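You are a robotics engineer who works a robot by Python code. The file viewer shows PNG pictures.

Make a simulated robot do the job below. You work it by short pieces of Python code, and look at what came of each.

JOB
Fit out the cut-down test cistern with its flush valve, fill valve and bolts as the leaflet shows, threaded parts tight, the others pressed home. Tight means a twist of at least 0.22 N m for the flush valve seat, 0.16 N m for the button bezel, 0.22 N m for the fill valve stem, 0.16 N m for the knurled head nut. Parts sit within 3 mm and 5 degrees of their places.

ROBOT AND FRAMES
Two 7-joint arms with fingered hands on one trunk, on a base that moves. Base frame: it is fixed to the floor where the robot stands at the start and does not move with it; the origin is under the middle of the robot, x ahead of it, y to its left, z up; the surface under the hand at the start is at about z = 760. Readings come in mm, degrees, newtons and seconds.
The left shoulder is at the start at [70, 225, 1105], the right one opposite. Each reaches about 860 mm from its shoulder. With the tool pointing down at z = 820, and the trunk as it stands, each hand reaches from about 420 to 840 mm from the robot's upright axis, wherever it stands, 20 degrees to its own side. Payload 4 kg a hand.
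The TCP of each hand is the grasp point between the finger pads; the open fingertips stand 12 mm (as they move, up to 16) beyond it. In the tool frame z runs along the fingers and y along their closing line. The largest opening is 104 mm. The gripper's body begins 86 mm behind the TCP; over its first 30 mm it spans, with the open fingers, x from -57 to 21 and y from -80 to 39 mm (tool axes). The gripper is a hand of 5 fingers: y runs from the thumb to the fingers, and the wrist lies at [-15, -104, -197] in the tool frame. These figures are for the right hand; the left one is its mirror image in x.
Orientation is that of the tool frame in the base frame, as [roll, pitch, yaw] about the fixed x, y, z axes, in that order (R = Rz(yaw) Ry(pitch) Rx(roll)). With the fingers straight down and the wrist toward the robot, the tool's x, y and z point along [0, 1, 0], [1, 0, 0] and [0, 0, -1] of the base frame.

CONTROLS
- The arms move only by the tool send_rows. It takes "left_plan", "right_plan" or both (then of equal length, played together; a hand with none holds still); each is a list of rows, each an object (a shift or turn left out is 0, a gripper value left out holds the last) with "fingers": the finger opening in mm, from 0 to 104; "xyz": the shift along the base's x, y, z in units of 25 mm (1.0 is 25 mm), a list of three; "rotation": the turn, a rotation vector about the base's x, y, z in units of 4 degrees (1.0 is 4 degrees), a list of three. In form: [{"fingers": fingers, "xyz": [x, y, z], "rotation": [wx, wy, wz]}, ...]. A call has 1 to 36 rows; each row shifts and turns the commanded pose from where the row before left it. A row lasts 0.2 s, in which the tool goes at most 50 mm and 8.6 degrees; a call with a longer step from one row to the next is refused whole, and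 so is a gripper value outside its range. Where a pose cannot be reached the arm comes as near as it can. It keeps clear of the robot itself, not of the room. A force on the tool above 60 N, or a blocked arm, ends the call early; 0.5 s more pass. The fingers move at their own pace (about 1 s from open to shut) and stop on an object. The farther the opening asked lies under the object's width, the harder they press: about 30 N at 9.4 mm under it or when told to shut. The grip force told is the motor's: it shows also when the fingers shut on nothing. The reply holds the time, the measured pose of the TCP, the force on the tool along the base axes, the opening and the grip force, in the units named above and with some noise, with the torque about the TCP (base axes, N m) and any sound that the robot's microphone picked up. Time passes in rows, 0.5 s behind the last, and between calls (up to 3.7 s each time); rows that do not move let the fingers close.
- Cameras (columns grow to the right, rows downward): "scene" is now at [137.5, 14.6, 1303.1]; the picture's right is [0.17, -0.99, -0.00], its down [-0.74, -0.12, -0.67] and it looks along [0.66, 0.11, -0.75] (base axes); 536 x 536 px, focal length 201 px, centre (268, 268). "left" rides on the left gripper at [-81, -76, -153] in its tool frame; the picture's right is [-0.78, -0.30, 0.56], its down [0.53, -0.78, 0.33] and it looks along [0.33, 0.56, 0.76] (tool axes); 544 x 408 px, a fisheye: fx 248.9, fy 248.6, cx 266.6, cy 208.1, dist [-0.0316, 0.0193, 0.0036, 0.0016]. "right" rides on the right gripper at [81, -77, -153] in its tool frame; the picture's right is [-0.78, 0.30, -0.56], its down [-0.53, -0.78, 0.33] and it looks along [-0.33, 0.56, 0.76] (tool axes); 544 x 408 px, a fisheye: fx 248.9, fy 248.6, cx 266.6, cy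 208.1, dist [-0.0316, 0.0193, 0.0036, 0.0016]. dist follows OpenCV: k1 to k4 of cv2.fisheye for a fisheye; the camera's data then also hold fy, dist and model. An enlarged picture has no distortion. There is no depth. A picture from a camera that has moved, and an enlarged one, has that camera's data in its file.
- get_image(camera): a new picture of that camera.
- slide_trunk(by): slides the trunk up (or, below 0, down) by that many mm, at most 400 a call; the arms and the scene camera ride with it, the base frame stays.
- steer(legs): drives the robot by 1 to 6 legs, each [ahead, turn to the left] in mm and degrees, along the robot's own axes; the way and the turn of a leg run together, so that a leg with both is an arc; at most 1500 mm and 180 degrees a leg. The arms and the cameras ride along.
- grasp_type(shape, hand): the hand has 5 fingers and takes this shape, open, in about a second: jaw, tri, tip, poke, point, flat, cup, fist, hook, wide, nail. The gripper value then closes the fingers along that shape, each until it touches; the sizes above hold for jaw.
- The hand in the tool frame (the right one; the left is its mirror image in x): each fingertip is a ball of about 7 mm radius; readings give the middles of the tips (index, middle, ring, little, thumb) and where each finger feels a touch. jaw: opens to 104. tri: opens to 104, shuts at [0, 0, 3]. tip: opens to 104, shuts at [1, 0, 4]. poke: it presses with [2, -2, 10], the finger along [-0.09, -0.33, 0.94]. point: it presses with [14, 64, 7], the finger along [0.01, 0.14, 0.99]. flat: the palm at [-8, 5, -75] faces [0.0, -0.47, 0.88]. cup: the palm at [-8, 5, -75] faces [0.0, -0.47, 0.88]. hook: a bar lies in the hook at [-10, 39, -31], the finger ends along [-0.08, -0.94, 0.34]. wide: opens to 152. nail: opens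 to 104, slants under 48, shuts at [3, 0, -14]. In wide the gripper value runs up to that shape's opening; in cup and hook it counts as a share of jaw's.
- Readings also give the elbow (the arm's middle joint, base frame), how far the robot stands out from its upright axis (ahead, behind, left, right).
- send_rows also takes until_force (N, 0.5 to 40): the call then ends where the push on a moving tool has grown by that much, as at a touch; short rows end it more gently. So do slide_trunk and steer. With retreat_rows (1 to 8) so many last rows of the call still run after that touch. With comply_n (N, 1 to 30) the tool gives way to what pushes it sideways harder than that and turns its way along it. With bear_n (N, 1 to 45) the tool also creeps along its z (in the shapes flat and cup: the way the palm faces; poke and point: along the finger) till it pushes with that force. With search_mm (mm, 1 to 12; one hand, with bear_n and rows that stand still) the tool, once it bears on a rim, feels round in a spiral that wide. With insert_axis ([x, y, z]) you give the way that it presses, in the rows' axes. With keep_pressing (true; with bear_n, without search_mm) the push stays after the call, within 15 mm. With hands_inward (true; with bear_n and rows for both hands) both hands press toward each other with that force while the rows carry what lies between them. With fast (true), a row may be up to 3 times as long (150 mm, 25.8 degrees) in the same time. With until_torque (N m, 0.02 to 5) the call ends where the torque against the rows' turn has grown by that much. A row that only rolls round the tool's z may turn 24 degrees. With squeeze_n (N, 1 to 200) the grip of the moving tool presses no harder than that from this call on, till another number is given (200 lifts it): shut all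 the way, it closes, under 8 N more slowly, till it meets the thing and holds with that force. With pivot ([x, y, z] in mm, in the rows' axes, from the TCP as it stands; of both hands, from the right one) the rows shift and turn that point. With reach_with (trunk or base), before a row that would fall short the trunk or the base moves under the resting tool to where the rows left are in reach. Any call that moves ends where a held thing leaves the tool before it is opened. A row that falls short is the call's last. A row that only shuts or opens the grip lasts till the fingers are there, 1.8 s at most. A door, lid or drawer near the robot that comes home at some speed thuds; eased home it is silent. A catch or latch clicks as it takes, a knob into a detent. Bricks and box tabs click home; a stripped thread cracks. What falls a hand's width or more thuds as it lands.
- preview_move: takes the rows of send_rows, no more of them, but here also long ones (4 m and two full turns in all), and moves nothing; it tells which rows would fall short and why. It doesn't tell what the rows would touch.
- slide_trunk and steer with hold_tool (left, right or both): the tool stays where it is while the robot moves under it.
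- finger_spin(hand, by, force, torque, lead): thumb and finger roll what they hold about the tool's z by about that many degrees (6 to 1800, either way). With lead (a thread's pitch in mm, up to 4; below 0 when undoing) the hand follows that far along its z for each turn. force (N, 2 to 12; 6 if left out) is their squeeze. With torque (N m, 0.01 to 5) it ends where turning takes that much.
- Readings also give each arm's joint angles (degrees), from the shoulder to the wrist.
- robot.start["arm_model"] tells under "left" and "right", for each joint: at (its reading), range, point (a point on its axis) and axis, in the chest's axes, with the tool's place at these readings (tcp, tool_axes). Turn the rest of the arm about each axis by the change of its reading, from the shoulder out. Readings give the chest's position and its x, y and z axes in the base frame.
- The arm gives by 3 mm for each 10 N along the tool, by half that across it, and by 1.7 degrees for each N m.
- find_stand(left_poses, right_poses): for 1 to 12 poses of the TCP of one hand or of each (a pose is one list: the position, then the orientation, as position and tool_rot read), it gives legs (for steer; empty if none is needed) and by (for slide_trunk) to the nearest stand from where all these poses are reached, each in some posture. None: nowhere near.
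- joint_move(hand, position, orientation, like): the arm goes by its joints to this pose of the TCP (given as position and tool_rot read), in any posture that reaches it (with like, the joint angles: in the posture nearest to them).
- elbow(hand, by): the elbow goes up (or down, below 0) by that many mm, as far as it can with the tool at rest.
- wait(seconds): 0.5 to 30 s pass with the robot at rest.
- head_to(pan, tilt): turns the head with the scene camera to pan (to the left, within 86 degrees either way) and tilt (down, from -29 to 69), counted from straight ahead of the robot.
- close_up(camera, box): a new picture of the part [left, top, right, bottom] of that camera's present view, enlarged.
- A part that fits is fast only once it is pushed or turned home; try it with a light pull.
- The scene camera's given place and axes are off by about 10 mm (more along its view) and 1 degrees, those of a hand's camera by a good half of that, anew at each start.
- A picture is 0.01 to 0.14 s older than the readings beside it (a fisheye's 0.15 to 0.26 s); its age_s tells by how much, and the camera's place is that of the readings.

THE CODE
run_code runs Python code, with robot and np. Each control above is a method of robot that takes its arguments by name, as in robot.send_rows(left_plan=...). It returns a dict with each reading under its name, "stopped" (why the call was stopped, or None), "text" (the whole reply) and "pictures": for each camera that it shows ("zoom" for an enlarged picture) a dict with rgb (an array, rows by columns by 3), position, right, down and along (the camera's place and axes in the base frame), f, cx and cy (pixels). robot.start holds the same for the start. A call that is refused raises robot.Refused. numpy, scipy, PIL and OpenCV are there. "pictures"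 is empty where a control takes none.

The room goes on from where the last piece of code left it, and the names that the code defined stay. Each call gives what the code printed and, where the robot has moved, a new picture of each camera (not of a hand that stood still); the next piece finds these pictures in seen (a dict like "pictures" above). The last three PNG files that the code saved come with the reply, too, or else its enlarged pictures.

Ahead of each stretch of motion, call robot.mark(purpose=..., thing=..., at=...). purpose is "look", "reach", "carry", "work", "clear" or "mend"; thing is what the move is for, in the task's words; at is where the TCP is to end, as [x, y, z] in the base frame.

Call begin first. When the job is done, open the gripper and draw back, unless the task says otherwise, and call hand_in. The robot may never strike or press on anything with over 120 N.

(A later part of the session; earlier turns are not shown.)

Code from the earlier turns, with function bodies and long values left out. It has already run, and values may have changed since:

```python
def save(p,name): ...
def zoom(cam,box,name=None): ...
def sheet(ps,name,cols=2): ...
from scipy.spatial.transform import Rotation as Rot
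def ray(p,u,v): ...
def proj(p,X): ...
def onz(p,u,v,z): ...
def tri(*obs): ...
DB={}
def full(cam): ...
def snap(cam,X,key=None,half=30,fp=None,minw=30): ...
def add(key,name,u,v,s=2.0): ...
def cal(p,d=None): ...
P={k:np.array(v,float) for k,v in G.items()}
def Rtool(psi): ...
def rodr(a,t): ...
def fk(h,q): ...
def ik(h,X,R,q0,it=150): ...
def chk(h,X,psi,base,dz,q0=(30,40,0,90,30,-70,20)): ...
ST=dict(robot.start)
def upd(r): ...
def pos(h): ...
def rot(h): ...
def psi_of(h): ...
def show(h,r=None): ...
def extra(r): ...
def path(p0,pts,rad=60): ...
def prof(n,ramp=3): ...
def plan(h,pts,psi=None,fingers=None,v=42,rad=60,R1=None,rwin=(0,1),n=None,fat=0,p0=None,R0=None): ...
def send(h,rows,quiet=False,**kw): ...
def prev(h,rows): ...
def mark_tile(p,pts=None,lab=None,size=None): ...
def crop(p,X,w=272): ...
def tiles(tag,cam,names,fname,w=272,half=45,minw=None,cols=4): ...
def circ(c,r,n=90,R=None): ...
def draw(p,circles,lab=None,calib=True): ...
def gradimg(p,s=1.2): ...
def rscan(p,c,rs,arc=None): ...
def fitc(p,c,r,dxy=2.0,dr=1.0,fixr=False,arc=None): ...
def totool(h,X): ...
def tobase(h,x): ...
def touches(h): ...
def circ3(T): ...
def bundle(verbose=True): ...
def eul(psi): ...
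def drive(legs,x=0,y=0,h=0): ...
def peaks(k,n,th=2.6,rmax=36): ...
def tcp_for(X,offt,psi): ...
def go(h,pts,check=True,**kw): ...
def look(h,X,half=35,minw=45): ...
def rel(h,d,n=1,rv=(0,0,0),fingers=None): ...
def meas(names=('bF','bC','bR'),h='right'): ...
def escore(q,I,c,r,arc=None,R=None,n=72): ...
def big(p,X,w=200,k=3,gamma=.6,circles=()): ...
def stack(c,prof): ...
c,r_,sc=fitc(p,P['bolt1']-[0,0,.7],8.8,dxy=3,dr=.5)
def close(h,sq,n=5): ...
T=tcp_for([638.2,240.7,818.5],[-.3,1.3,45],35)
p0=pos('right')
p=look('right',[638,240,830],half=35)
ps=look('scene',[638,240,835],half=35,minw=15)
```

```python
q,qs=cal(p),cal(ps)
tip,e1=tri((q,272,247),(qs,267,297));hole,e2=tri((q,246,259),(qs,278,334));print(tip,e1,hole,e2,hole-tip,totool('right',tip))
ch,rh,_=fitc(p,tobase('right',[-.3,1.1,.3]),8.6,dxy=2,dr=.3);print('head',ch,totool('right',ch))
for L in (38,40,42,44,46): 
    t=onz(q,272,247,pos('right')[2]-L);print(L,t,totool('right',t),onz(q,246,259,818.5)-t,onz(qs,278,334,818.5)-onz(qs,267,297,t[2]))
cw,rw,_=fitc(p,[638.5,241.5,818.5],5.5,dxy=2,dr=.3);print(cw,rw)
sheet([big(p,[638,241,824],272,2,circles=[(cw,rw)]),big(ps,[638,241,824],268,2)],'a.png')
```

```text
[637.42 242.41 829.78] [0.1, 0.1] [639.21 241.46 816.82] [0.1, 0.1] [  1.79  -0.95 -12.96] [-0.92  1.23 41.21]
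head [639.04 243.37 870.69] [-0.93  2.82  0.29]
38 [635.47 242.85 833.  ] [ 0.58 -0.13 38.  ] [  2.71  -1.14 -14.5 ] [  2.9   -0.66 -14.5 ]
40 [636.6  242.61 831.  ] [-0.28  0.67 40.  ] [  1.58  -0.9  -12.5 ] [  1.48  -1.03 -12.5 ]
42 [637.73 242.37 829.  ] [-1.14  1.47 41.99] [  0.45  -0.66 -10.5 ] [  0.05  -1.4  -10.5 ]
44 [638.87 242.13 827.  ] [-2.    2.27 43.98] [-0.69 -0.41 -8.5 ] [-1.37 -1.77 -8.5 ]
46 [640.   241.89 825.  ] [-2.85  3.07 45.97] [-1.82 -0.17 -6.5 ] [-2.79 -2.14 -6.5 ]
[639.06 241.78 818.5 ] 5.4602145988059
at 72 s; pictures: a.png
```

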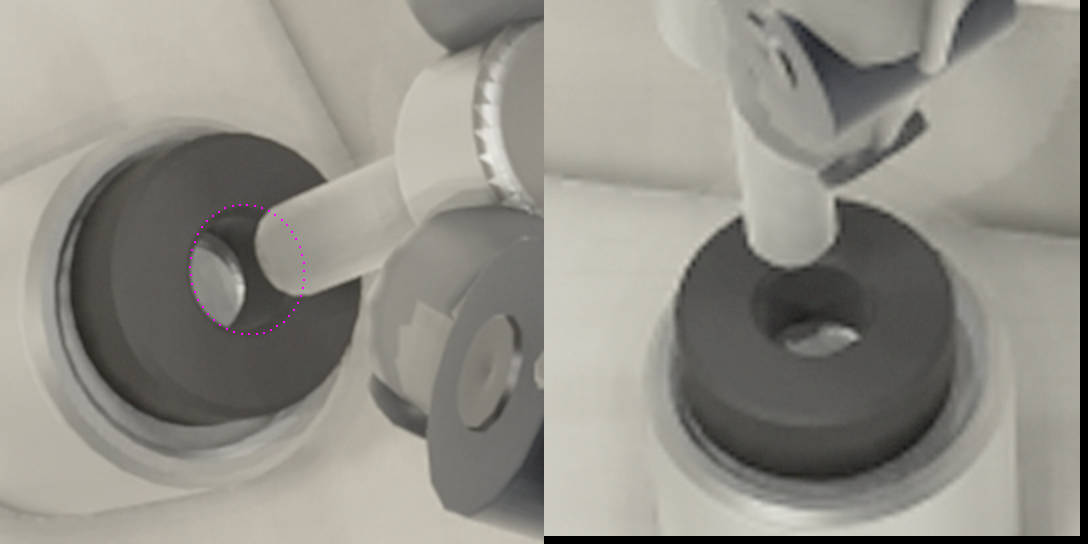

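```python
r=send('right',rel('right',[1.1,-1.3,-7],2)+rel('right',[0,0,-38],10),until_force=4)
p=look('right',[638,240,820],half=35);ps=look('scene',[638,240,820],half=35,minw=15)
sheet([big(p,[638,241,820],360,1),big(ps,[638,241,820],360,1)],'a.png')
```

```text
right t 75.5 pos [636.6 239.8 829.5] rot [-179.6, -0.2, 125.3] F [-0.3, 0.8, 2.5] T [0.0, -0.02, 0.0] open 10.9 grip 17.7 | stop: stopped in row 12 (right hand): the force on the tool changed by as much as was asked; the commanded pose now lies on the row's line, as far along as the tool got
   > right_touch: [[6.3, 8.3, 3.2], [-7.4, 7.9, 3.4], -, -, [-0.5, -6.8, 3.5]]
   > right joints allow a turn about the tool's z of: [120.0, -210.0]
   > stopped in row 12 (right hand): the force on the tool changed by as much as was asked; the commanded pose now lies on the row's line, as far along as the tool got
at 75 s; pictures: scene, right, a.png
```

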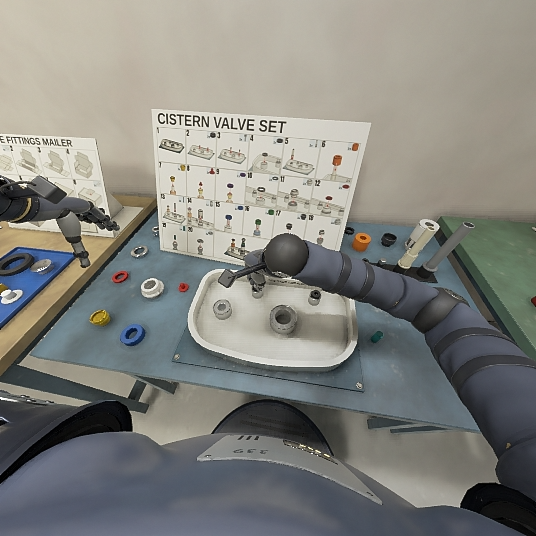

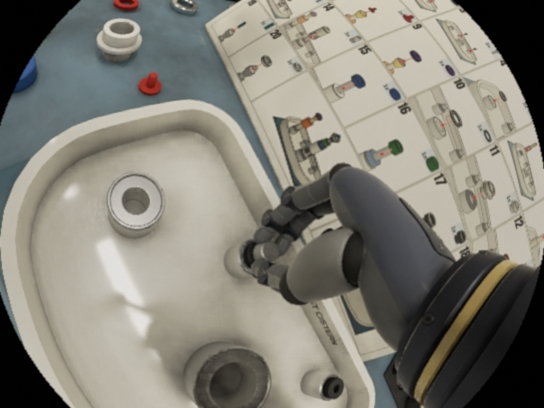

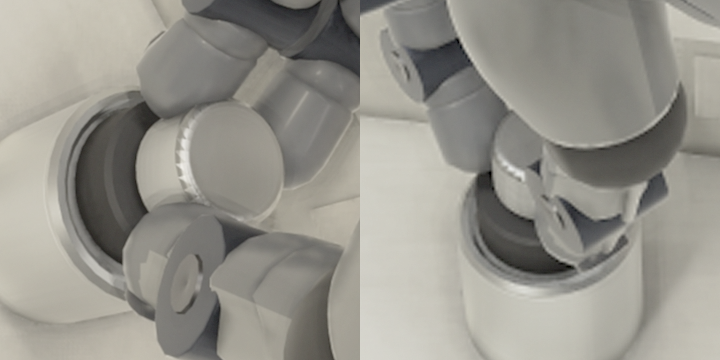

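```python
robot.mark(purpose='work',thing='press first bolt home',at=[637,240,829])
r=send('right',rel('right',[0,0,0],8),bear_n=16)
p=look('right',[638,240,820],half=35)
r=send('right',rel('right',[0,0,13],4)+rel('right',[0,0,0],3))
p2=look('right',[638,240,820],half=35)
sheet([big(p,[638,241,820],360,1),big(p2,[638,241,820],360,1)],'a.png')
```

```text
right t 77.3 pos [639.2 240.1 827.4] rot [179.6, 0.0, 125.3] F [1.5, 0.5, 15.6] T [-0.06, -0.14, 0.0] open 11.2 grip 18.3 | stop: None
   > left_mean force: [-0.03, 0.09, -0.07]
   > right_mean force: [1.69, -1.45, 12.82]
   > right_touch: [[6.0, 7.3, 2.9], [-7.7, 6.8, 7.0], -, -, [1.3, -7.9, 3.7]]
   > right joints allow a turn about the tool's z of: [120.0, -210.0]
right t 78.8 pos [636.8 240.  831.9] rot [180.0, -0.1, 125.3] F [1.3, -0.9, -0.6] T [0.0, -0.03, 0.0] open 9.6 grip 18.4 | stop: None
   > left_mean force: [0.12, -0.18, 0.0]
   > right_mean force: [0.57, -0.22, -0.72]
   > right_touch: [[6.2, 9.1, 2.6], [-5.4, 8.5, 3.7], -, -, [0.2, -7.5, 2.5]]
   > right joints allow a turn about the tool's z of: [120.0, -210.0]
at 79 s; pictures: scene, right, a.png
```

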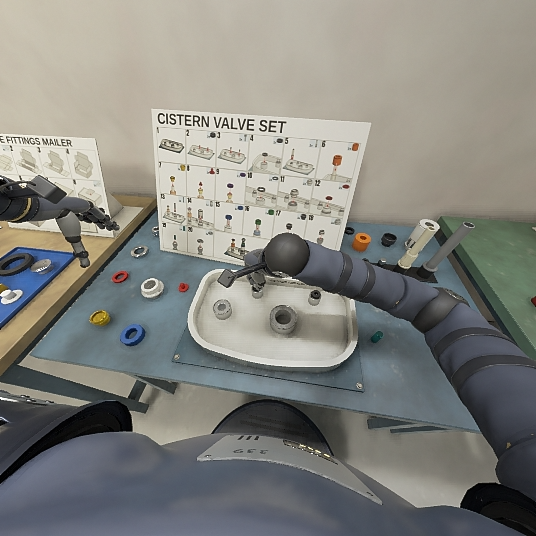

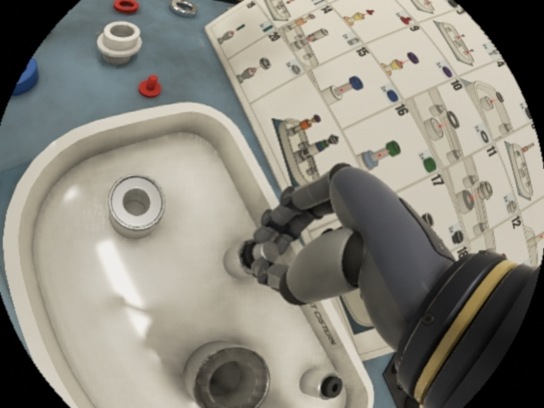

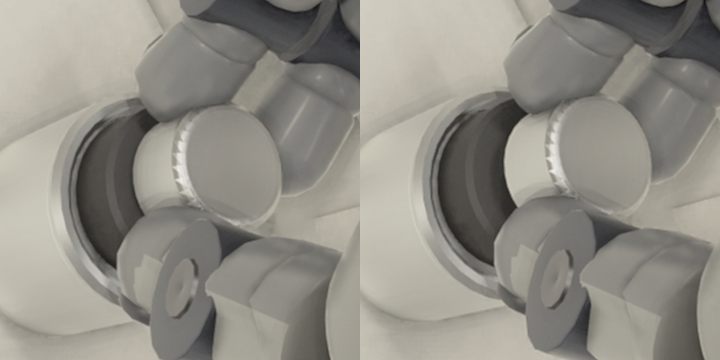

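```python
r=send('right',rel('right',[0,0,-2.5],1)+[{'fingers':22}]+rel('right',Rtool(35)@np.array([-3.3,1.3,-17]),2)+[{'fingers':0}])
p=look('right',[638,240,820],half=35);ps=look('scene',[638,240,820],half=35,minw=15)
r=send('right',rel('right',[0,0,-3],1)+rel('right',[0,0,0],10),bear_n=28)
p2=look('right',[638,240,820],half=35);ps2=look('scene',[638,240,820],half=35,minw=15)
sheet([big(x,[638,241,820],270,2) for x in (p,p2,ps,ps2)],'a.png')
```

```text
right t 82.1 pos [639.6 238.4 847.5] rot [-179.9, -0.2, 125.3] F [0.3, -0.2, -0.2] T [-0.01, -0.01, 0.02] open 0.0 grip 18.5 | stop: None
   > right joints allow a turn about the tool's z of: [120.0, -210.0]
right t 84.4 pos [640.2 239.1 840. ] rot [178.9, -0.5, 125.4] F [0.4, -1.5, 27.7] T [0.05, 0.06, -0.01] open 0.0 grip 17.8 | stop: None
   > left_mean force: [0.02, 0.04, 0.05]
   > right_mean force: [-0.21, -2.29, 24.02]
   > right_touch: [[5.3, 4.6, 6.8], -, -, -, [2.3, -2.4, 6.2]]
   > right joints allow a turn about the tool's z of: [120.0, -210.0]
at 84 s; pictures: scene, right, a.png
```

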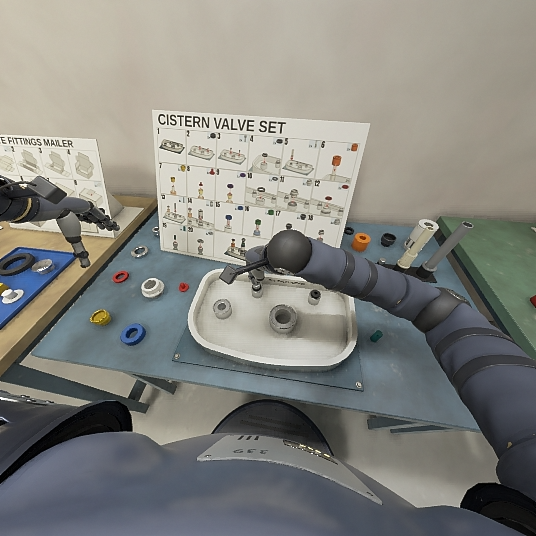

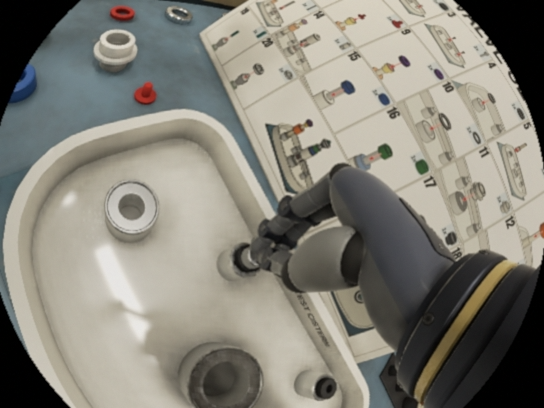

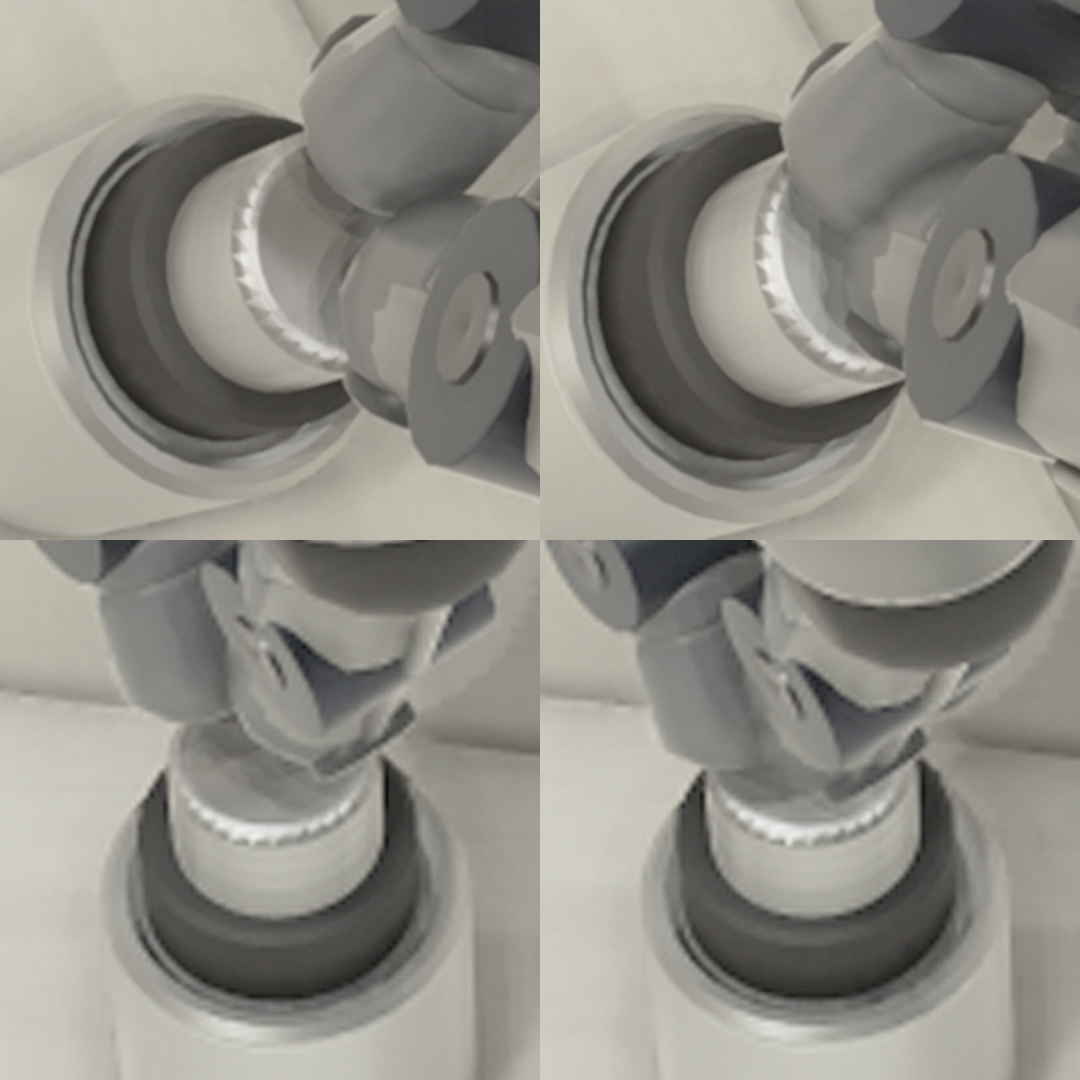

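```python
r=send('right',rel('right',[0,0,22],3)+rel('right',Rtool(35)@np.array([3.3,-1.3,0]),1,fingers=24))
d=np.array([0,0,829.8-pos('right')[2]])
r=send('right',rel('right',d,2)+[{'fingers':0}]*4,squeeze_n=14)
p=look('right',[638,240,820],half=35)
r=send('right',rel('right',[0,0,3.5],2)+rel('right',[0,0,0],3))
p2=look('right',[638,240,820],half=35)
sheet([big(p,[638,241,820],360,1),big(p2,[638,241,820],360,1)],'a.png')
```

```text
right t 85.7 pos [636.3 239.1 847.4] rot [-179.6, -0.1, 125.4] F [0.4, -0.5, 0.2] T [0.0, -0.01, -0.03] open 17.2 grip 0.0 | stop: None
   > right joints allow a turn about the tool's z of: [120.0, -210.0]
right t 88.5 pos [638.1 238.1 828.7] rot [-179.6, -0.2, 125.3] F [2.1, 0.8, 0.3] T [0.0, -0.06, -0.03] open 10.0 grip 13.1 | stop: None
   > left_mean force: [-0.15, 0.31, -0.05]
   > right_mean force: [1.34, 0.37, 0.04]
   > right_touch: [[7.6, 9.4, 3.7], [-5.1, 8.6, 8.3], -, -, [1.0, -5.7, 3.3]]
   > right joints allow a turn about the tool's z of: [120.0, -210.0]
right t 89.6 pos [637.9 239.4 832.2] rot [-179.7, 0.0, 125.5] F [1.9, 0.3, -0.7] T [-0.04, -0.05, -0.04] open 12.1 grip 14.1 | stop: None
   > left_mean force: [0.22, 0.35, 0.23]
   > right_mean force: [1.01, -0.48, -0.68]
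   > right_touch: [[5.8, 9.7, 3.5], [-5.1, 9.1, 8.6], -, -, [1.1, -6.8, 3.1]]
   > right joints allow a turn about the tool's z of: [120.0, -210.0]
at 90 s; pictures: scene, right, a.png
```

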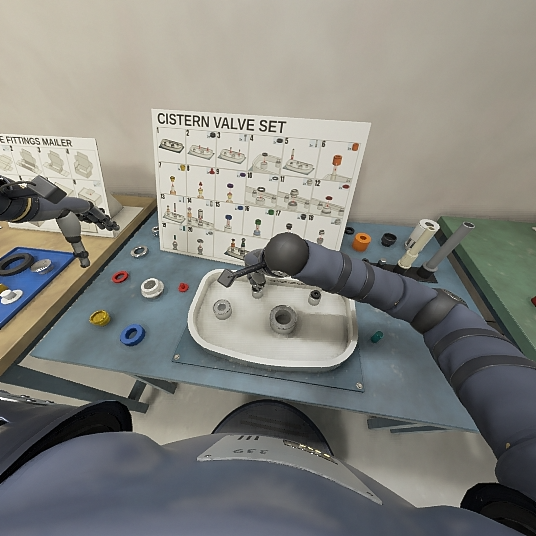

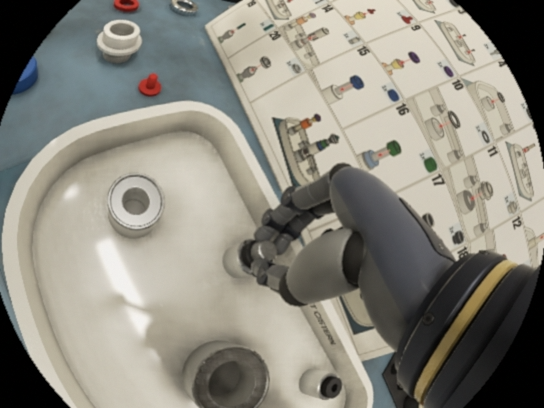

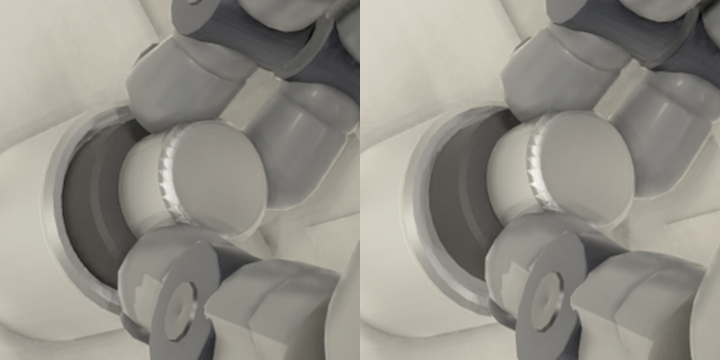

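```python
r=send('right',rel('right',[0.3,0,-8],3),until_force=4)
robot.mark(purpose='clear',thing='first bolt',at=[638,239,860])
r=send('right',[{'fingers':26}]+rel('right',[0,0,30],3))
p2=look('right',[638,240,820],half=35);ps2=look('scene',[638,240,820],half=35,minw=15)
sheet([big(x,[638,241,820],270,2) for x in (p2,ps2)],'a.png')
```

```text
right t 90.9 pos [637.2 239.6 827.4] rot [-180.0, 0.0, 125.3] F [2.5, -0.5, 2.0] T [0.01, -0.07, -0.02] open 12.2 grip 13.7 | stop: stopped in row 3 (right hand): the force on the tool changed by as much as was asked; the commanded pose now lies on the row's line, as far along as the tool got
   > right_touch: [[5.8, 8.5, 3.2], [-5.3, 8.7, 8.9], -, -, [1.2, -6.7, 1.5]]
   > right joints allow a turn about the tool's z of: [120.0, -210.0]
   > stopped in row 3 (right hand): the force on the tool changed by as much as was asked; the commanded pose now lies on the row's line, as far along as the tool got
right t 92.9 pos [636.5 237.7 859. ] rot [-179.9, -0.2, 125.4] F [-0.6, 1.8, -0.2] T [-0.03, -0.03, 0.03] open 24.1 grip 0.1 | stop: None
   > right joints allow a turn about the tool's z of: [120.0, -210.0]
at 93 s; pictures: scene, right, a.png
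```

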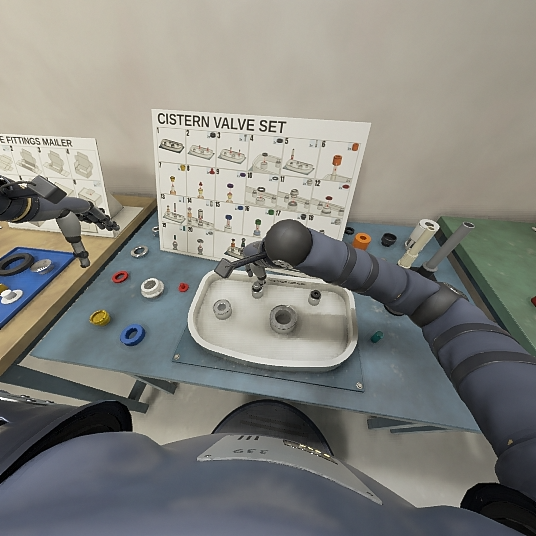

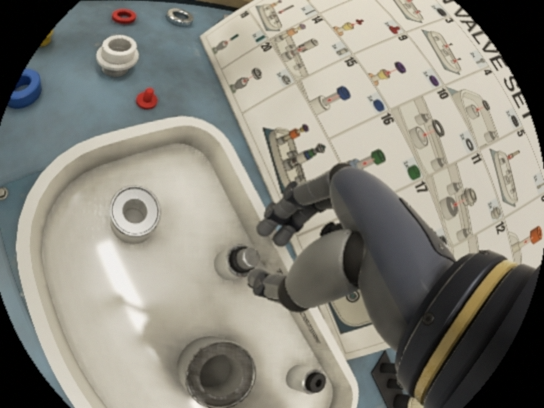

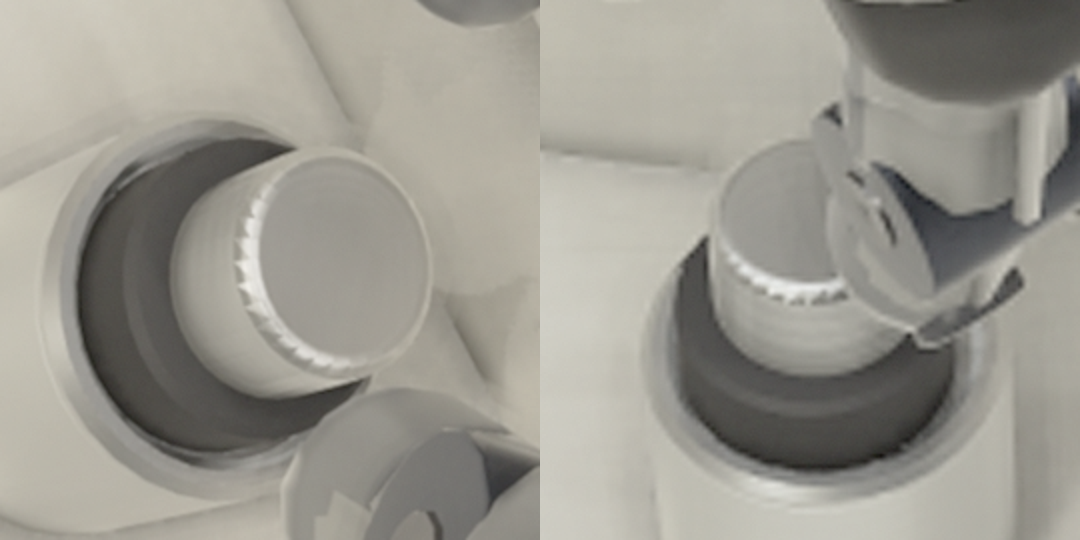

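```python
def Rt(psi,ty=0,tx=0): return Rtool(psi)@Rot.from_euler('yx',[ty,tx],degrees=True).as_matrix()
Rb=Rt(0,-10);print(Rb[:,2])
B2=np.array([800.2,-128.6,805.5]);T=B2-Rb@np.array([-.3,1.2,3.7]);print(T)
robot.mark(purpose='reach',thing='second bolt',at=[float(x) for x in T])
go('right',[(660,120,885),(715,-85,880),T+[0,8,50],T+[0,0,24]],R1=Rb,fingers=36,rad=[80,50,20],rwin=(0,.8))
p=look('right',P['bolt2'],half=25);c,r_,sc=fitc(p,P['bolt2']-[0,0,.7],8.8,dxy=3,dr=.5);print(c-P['bolt2'],r_,sc,c-pos('right'),B2-T)
ps=look('scene',tobase('right',[-20,0,-60]),half=90);pr=look('right',[802,-195,880],half=80)
sheet([draw(p,[(c,r_)]),draw(ps,[])],'a.png',2)
```

```text
[ 0.   -0.17 -0.98]
[ 799.   -127.66  809.09]
right t 96.2 pos [ 798.3 -125.4  833.4] rot [180.0, 10.2, 89.7] F [0.1, -0.9, 0.3] T [0.0, 0.02, 0.0] open 32.9 grip 0.1 | stop: None
   > right joints allow a turn about the tool's z of: [150.0, -140.0]
   q [60.0, 47.0, -56.3, 102.2, 39.7, -83.5, 40.6] elbow [467.9, -307.2, 957.8] chest z 1069.3
[ 0.49  0.04 -0.7 ] 9.075946623956106 7.443435954283483 [  1.69  -3.5  -23.9 ] [ 1.2  -0.94 -3.59]
at 96 s; pictures: scene, right, a.png
```

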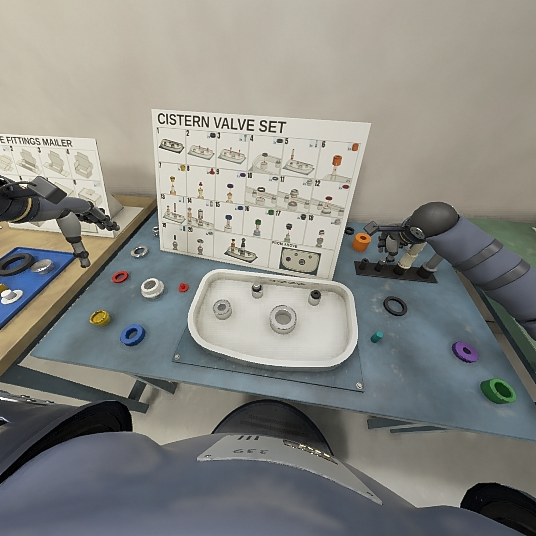

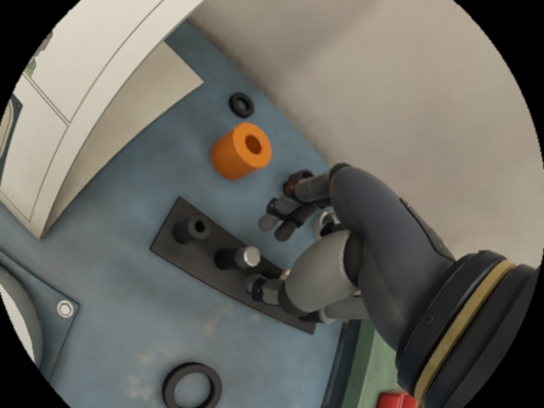

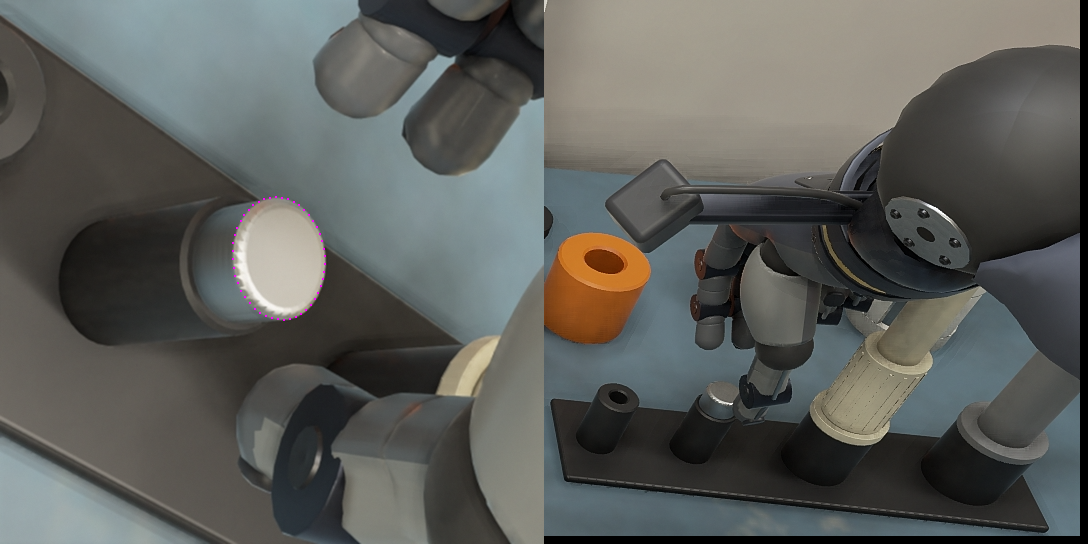

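```python
r=send('right',rel('right',[.5,-2.2,-12],2)+rel('right',[0,0,-12.2],2),until_force=2)
if not r['stopped']:
    close('right',16);print(circ3(touches('right')))
    p=look('right',P['bolt2'],half=25);c,r_,sc=fitc(p,P['bolt2']-[0,0,.7],9,dxy=3,dr=.3);print(c-pos('right'),r_)
    sheet([draw(p,[(c,r_)])],'a.png',1)
```

```text
right t 97.6 pos [ 799.4 -127.7  810.2] rot [179.9, 10.2, 89.7] F [-0.5, -0.1, -0.6] T [-0.02, 0.01, -0.03] open 32.9 grip 0.1 | stop: None
   > right joints allow a turn about the tool's z of: [150.0, -140.0]
right t 100.1 pos [ 799.3 -127.8  809.9] rot [180.0, 10.2, 89.7] F [-0.7, -0.6, 0.3] T [-0.01, -0.01, -0.01] open 8.8 grip 10.8 | stop: None
   > left_mean force: [0.05, 0.1, 0.01]
   > right_mean force: [-0.22, -0.18, 0.1]
   > right_touch: [[6.9, 7.5, 3.9], [-6.0, 7.1, 2.5], -, -, [0.9, -7.4, 3.1]]
   > right joints allow a turn about the tool's z of: [150.0, -140.0]
(array([0.63, 1.37]), np.float64(8.769191749276992))
[ 2.58 -2.98 -0.4 ] 8.613332969446581
at 100 s; pictures: scene, right, a.png
```

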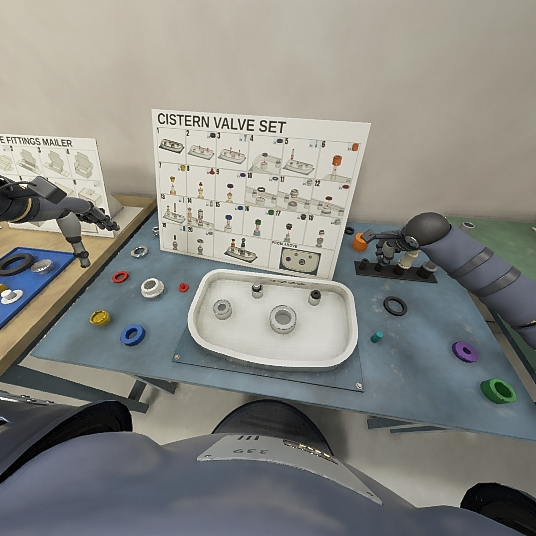

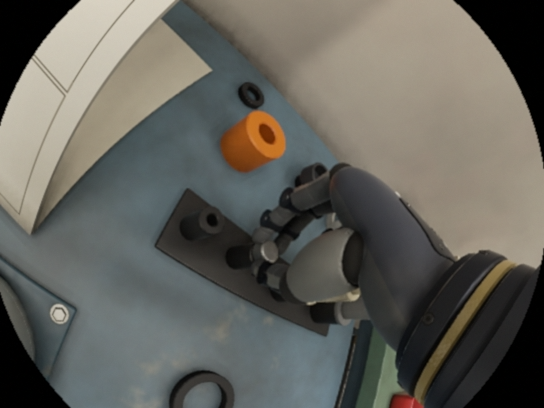

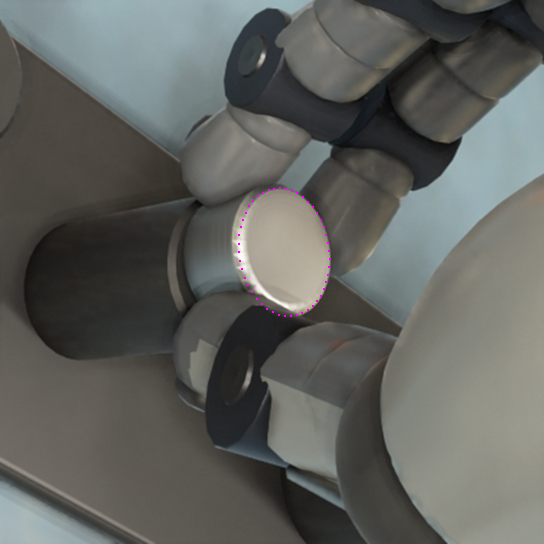

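```python
Rz=lambda a: Rot.from_euler('z',a,degrees=True).as_matrix()
T=np.array([638.8,80.2,817.5])-Rz(20)@np.array([1.5,-1,-41])
robot.mark(purpose='carry',thing='second bolt',at=[float(T[0]),float(T[1]),829.0])
p0=pos('right')
go('right',[p0+[0,0,78],(705,-45,893),T+[0,0,35],T+[0,0,9]],R1=Rt(20,-10),rad=[36,60,26],rwin=(0.3,.9),v=38)
p=look('right',[639,80,828],half=35);ps=look('scene',[639,80,830],half=35,minw=15)
DB['tmpA']=crop(p,[639,80,826],272);DB['tmpB']=crop(ps,[639,80,826],272)
sheet([big(p,[639,80,826],272,2),big(ps,[639,80,826],272,2)],'a.png')
```

```text
right t 103.0 pos [637.4  80.4 864.8] rot [179.9, 9.9, 110.1] F [0.8, -0.2, -0.9] T [-0.03, 0.02, 0.0] open 8.0 grip 11.0 | stop: None
   > right_touch: [[5.9, 8.9, 5.0], [-6.0, 7.8, 3.1], -, -, [1.4, -6.2, 3.4]]
   > right joints allow a turn about the tool's z of: [100.0, -230.0]
   q [67.1, 30.4, -68.3, 130.8, 41.3, -103.7, 59.0] elbow [533.9, -232.7, 959.6] chest z 1067.7
at 103 s; pictures: scene, right, a.png
```

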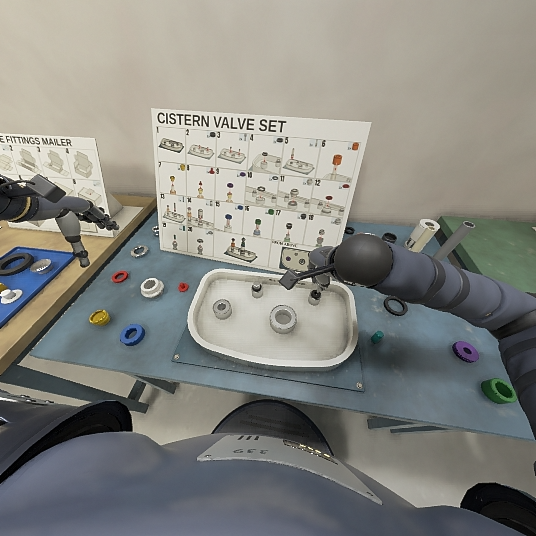

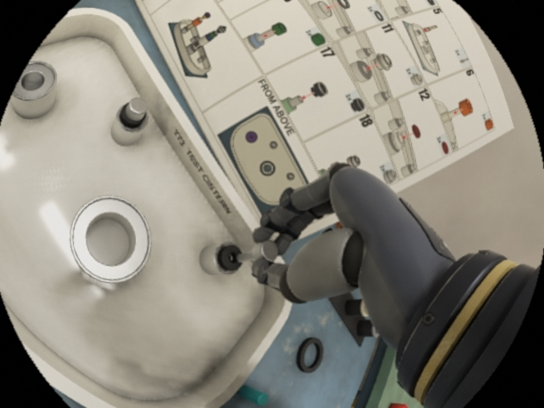

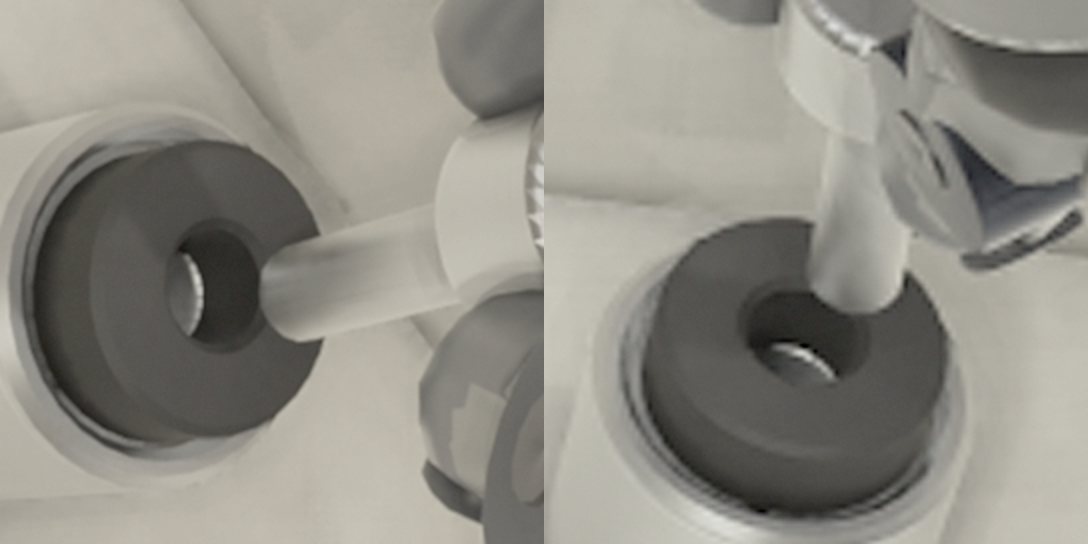

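```python
def rel2(A,B,ta,tb,ha,hb,k=2):
    f=lambda t:((t[0]+.5)/k-.5,(t[1]+.5)/k-.5)
    qa,qb=cal(A),cal(B)
    tip,e1=tri((qa,*f(ta)),(qb,*f(tb)));hole,e2=tri((qa,*f(ha)),(qb,*f(hb)));print('tip',tip,e1,'hole',hole,e2,'hole-tip',hole-tip);return tip,hole
tip,hole=rel2(DB['tmpA'],DB['tmpB'],(298,290),(312,274),(216,285),(262,333));print(tip-pos('right'))
for L in (39,40,41,42): print(L,onz(cal(DB['tmpA']),107.7,142.2,817.3)-onz(cal(DB['tmpA']),148.7,144.7,pos('right')[2]-L),onz(cal(DB['tmpB']),130.7,166.2,817.3)-onz(cal(DB['tmpB']),155.7,136.7,pos('right')[2]-L))
```

```text
tip [641.54  76.35 823.22] [0.2, 0.2] hole [639.82  79.22 816.35] [0.2, 0.2] hole-tip [-1.72  2.87 -6.87]
[  4.14  -4.05 -41.58]
39 [-0.68  2.12 -8.5 ] [-0.53  2.56 -8.5 ]
40 [-1.31  2.56 -7.5 ] [-1.24  2.75 -7.5 ]
41 [-1.94  3.   -6.5 ] [-1.96  2.94 -6.5 ]
42 [-2.57  3.44 -5.5 ] [-2.67  3.13 -5.5 ]
at 103 s; pictures: none, as the robot has not moved
```

```python
X=pos('right')+[2,-1,-15]
p=look('right',X,half=30);ps=look('scene',X,half=30,minw=15)
A=crop(p,X,272);B=crop(ps,X,272)
sheet([big(A,X,272,2,gamma=1),big(B,X,272,2,gamma=1)],'a.png')
```

```text
at 103 s; pictures: a.png
```

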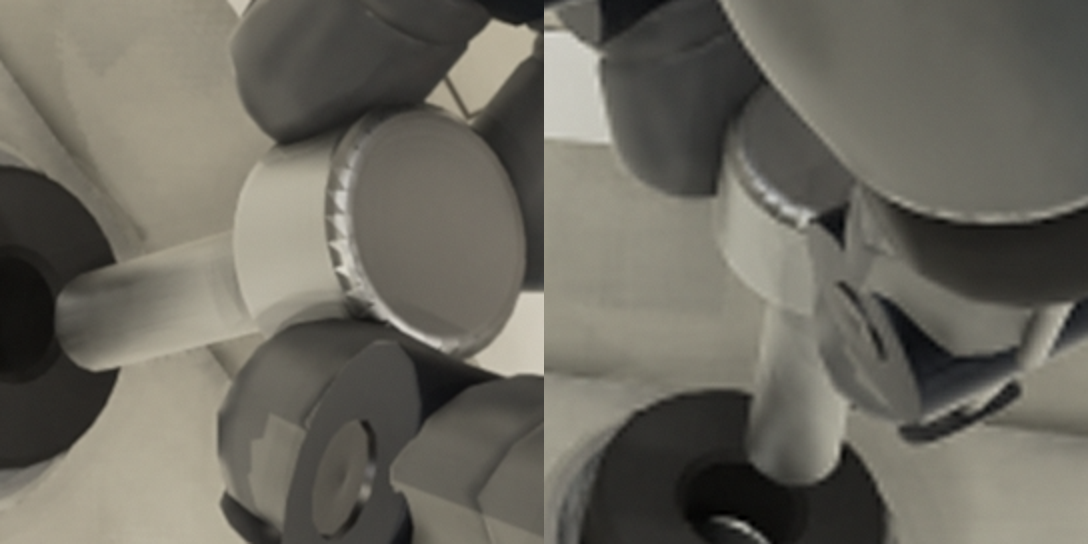

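```python
f2=lambda t:((t[0]+.5)/2-.5,(t[1]+.5)/2-.5)
hd,e=tri((cal(A),*f2((435,228))),(cal(B),*f2((284,139))));print(hd,e,hd-pos('right'),tip-hd)
for dz in (41,42,43): h_=onz(cal(A),*f2((435,228)),tip[2]+dz);print(dz,h_-pos('right'),tip-h_)
```

```text
[637.11  82.51 870.38] [0.2, 0.2] [-0.29  2.11  5.58] [  4.43  -6.16 -47.16]
41 [ 5.07 -1.3  -0.58] [ -0.92  -2.74 -41.  ]
42 [ 4.25 -0.76  0.42] [ -0.1   -3.29 -42.  ]
43 [ 3.43 -0.21  1.42] [  0.72  -3.84 -43.  ]
at 103 s; pictures: none, as the robot has not moved
```

```python
r=send('right',rel('right',[-1.7,2.9,-3],3,rv=(4.6,0,0))+rel('right',[0,0,-40],10),until_force=4,pivot=[4.1,-4.05,-41.6])
p=look('right',[639,80,820],half=35);ps=look('scene',[639,80,820],half=35,minw=15)
sheet([big(p,[639,80,820],360,1),big(ps,[639,80,820],360,1)],'a.png')
```

```text
right t 105.2 pos [636.6  81.7 848.8] rot [178.6, 5.5, 109.8] F [0.9, 0.0, 1.4] T [-0.02, -0.04, -0.03] open 9.1 grip 13.3 | stop: stopped in row 9 (right hand): the force on the tool changed by as much as was asked; the commanded pose now lies on the row's line, as far along as the tool got
   > right_touch: [[7.1, 8.7, 4.0], [-5.2, 8.3, 3.1], -, -, [0.5, -6.5, 3.9]]
   > right joints allow a turn about the tool's z of: [90.0, -240.0]
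   > stopped in row 9 (right hand): the force on the tool changed by as much as was asked; the commanded pose now lies on the row's line, as far along as the tool got
at 105 s; pictures: scene, right, a.png
```

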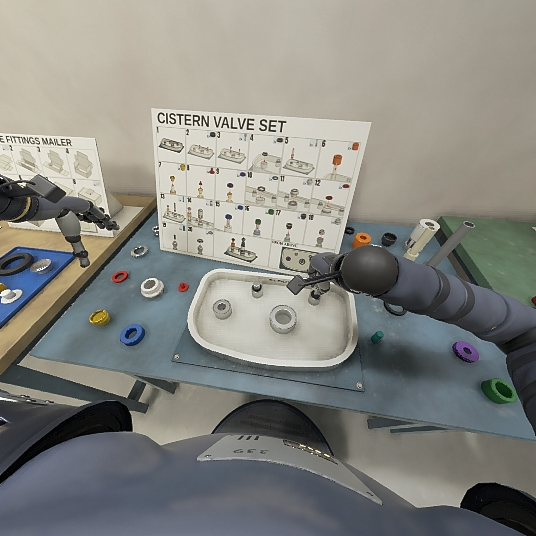

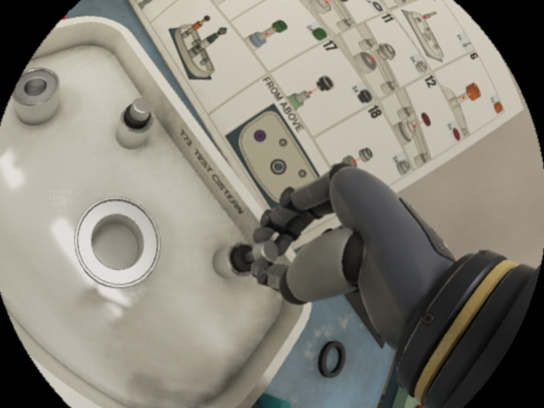

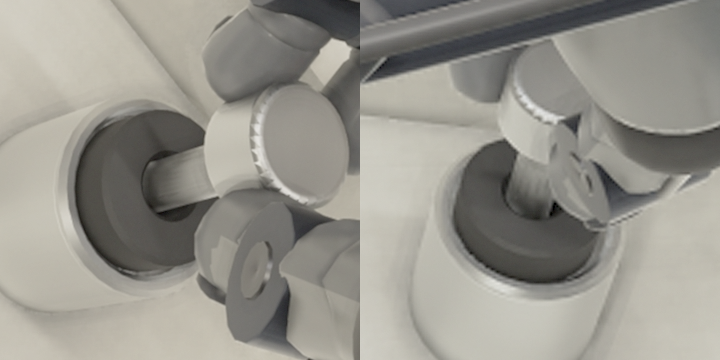

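```python
r=send('right',rel('right',[.9,0,0],1)+rel('right',[0,0,-23],7),until_force=5)
p=look('right',[639,80,820],half=35);ps=look('scene',[639,80,820],half=35,minw=15)
sheet([big(p,[639,80,820],360,1),big(ps,[639,80,820],360,1)],'a.png')
```

```text
right t 106.4 pos [637.8  79.5 848.3] rot [178.6, 5.4, 109.8] F [0.0, 0.4, 1.0] T [-0.01, 0.0, 0.02] open 8.1 grip 15.2 | stop: stopped in row 3 (right hand): the force on the tool changed by as much as was asked; the commanded pose now lies on the row's line, as far along as the tool got
   > right_touch: [[7.2, 8.7, 4.8], [-4.9, 8.8, 3.3], -, -, [1.4, -6.5, 2.5]]
   > right joints allow a turn about the tool's z of: [90.0, -240.0]
   > stopped in row 3 (right hand): the force on the tool changed by as much as was asked; the commanded pose now lies on the row's line, as far along as the tool got
at 106 s; pictures: scene, a.png
```

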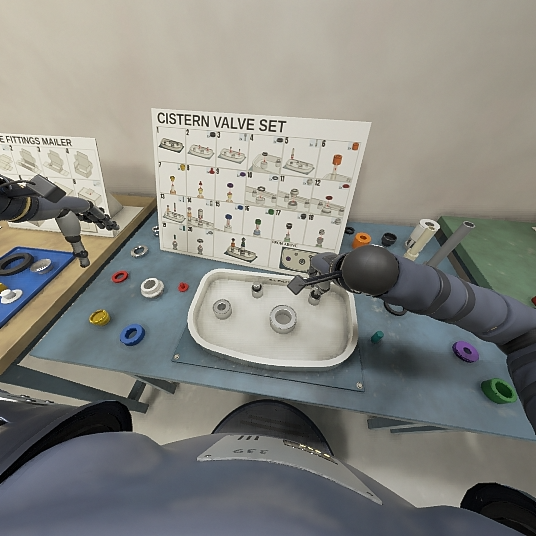

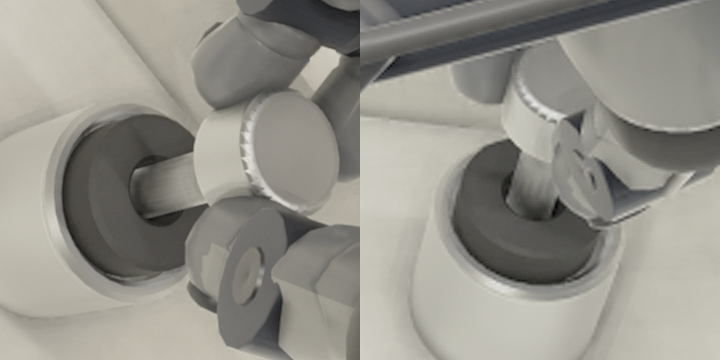

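```python
r=send('right',rel('right',[0,0,0],3),bear_n=10,search_mm=3,insert_axis=[0,0,-1])
p=look('right',[639,80,820],half=35);ps=look('scene',[639,80,820],half=35,minw=15)
sheet([big(p,[639,80,820],360,1),big(ps,[639,80,820],360,1)],'a.png')
```

```text
right t 124.9 pos [639.2  77.3 826.8] rot [178.6, 5.4, 109.8] F [-0.4, 1.2, 0.4] T [0.03, 0.01, -0.01] open 8.6 grip 16.0 | stop: None
   > left_mean force: [-0.08, 0.01, 0.02]
   > right_mean force: [-0.14, -0.03, 4.49]
   > right_touch: [[5.9, 9.1, 4.5], [-4.2, 8.0, 4.4], -, -, [1.4, -6.7, 3.4]]
   > right joints allow a turn about the tool's z of: [90.0, -240.0]
   > the right tool went since the first touch: [2.2, -2.4, 0.2]
at 125 s; pictures: scene, right, a.png
```

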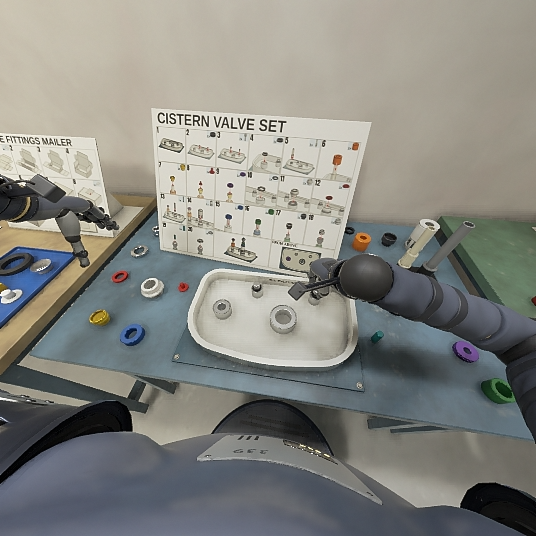

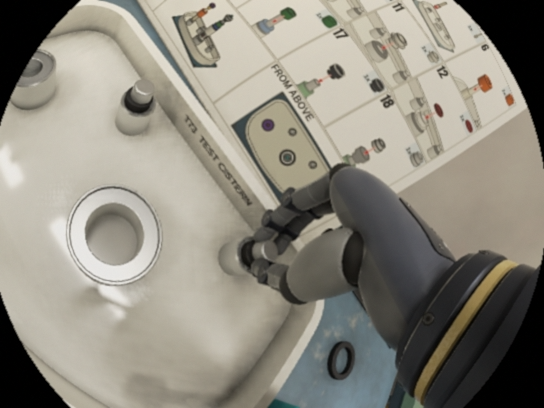

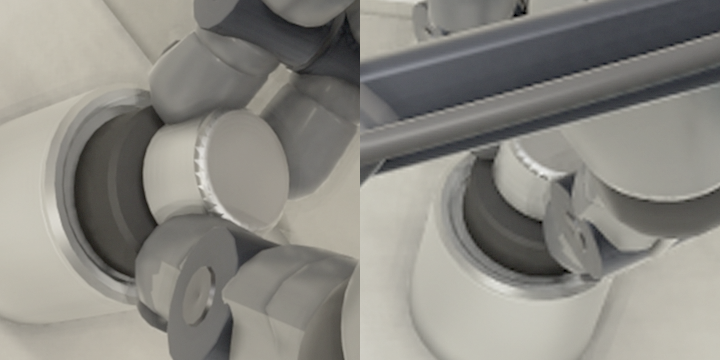

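```python
robot.mark(purpose='work',thing='press second bolt home',at=[637.5,79,827])
r=send('right',rel('right',[-1.7,1.9,0],2)+rel('right',[0,0,0],3),bear_n=10,insert_axis=[0,0,-1])
robot.mark(purpose='clear',thing='second bolt',at=[637.5,79,860])
r=send('right',rel('right',[0,0,5],1)+[{'fingers':28}]+rel('right',[0,0,30],3))
p2=look('right',[639,80,820],half=35);ps2=look('scene',[639,80,820],half=35,minw=15)
sheet([big(x,[639,80,820],270,2) for x in (p2,ps2)],'a.png')
```

```text
right t 126.1 pos [639.1  79.3 826.2] rot [178.0, 5.7, 109.5] F [1.3, -3.2, 9.3] T [-0.04, -0.07, -0.03] open 9.1 grip 16.9 | stop: None
   > left_mean force: [0.35, -0.06, -0.05]
   > right_mean force: [0.73, -2.7, 9.99]
   > right_touch: [[5.4, 8.2, 4.1], [-4.7, 9.1, 7.8], -, -, [-0.2, -6.9, 3.1]]
   > right joints allow a turn about the tool's z of: [90.0, -240.0]
right t 128.4 pos [636.1  79.5 856.7] rot [178.5, 5.5, 109.7] F [-1.2, 0.2, 0.8] T [0.0, -0.02, 0.0] open 27.7 grip 0.1 | stop: None
   > right joints allow a turn about the tool's z of: [100.0, -240.0]
at 128 s; pictures: scene, right, a.png
```

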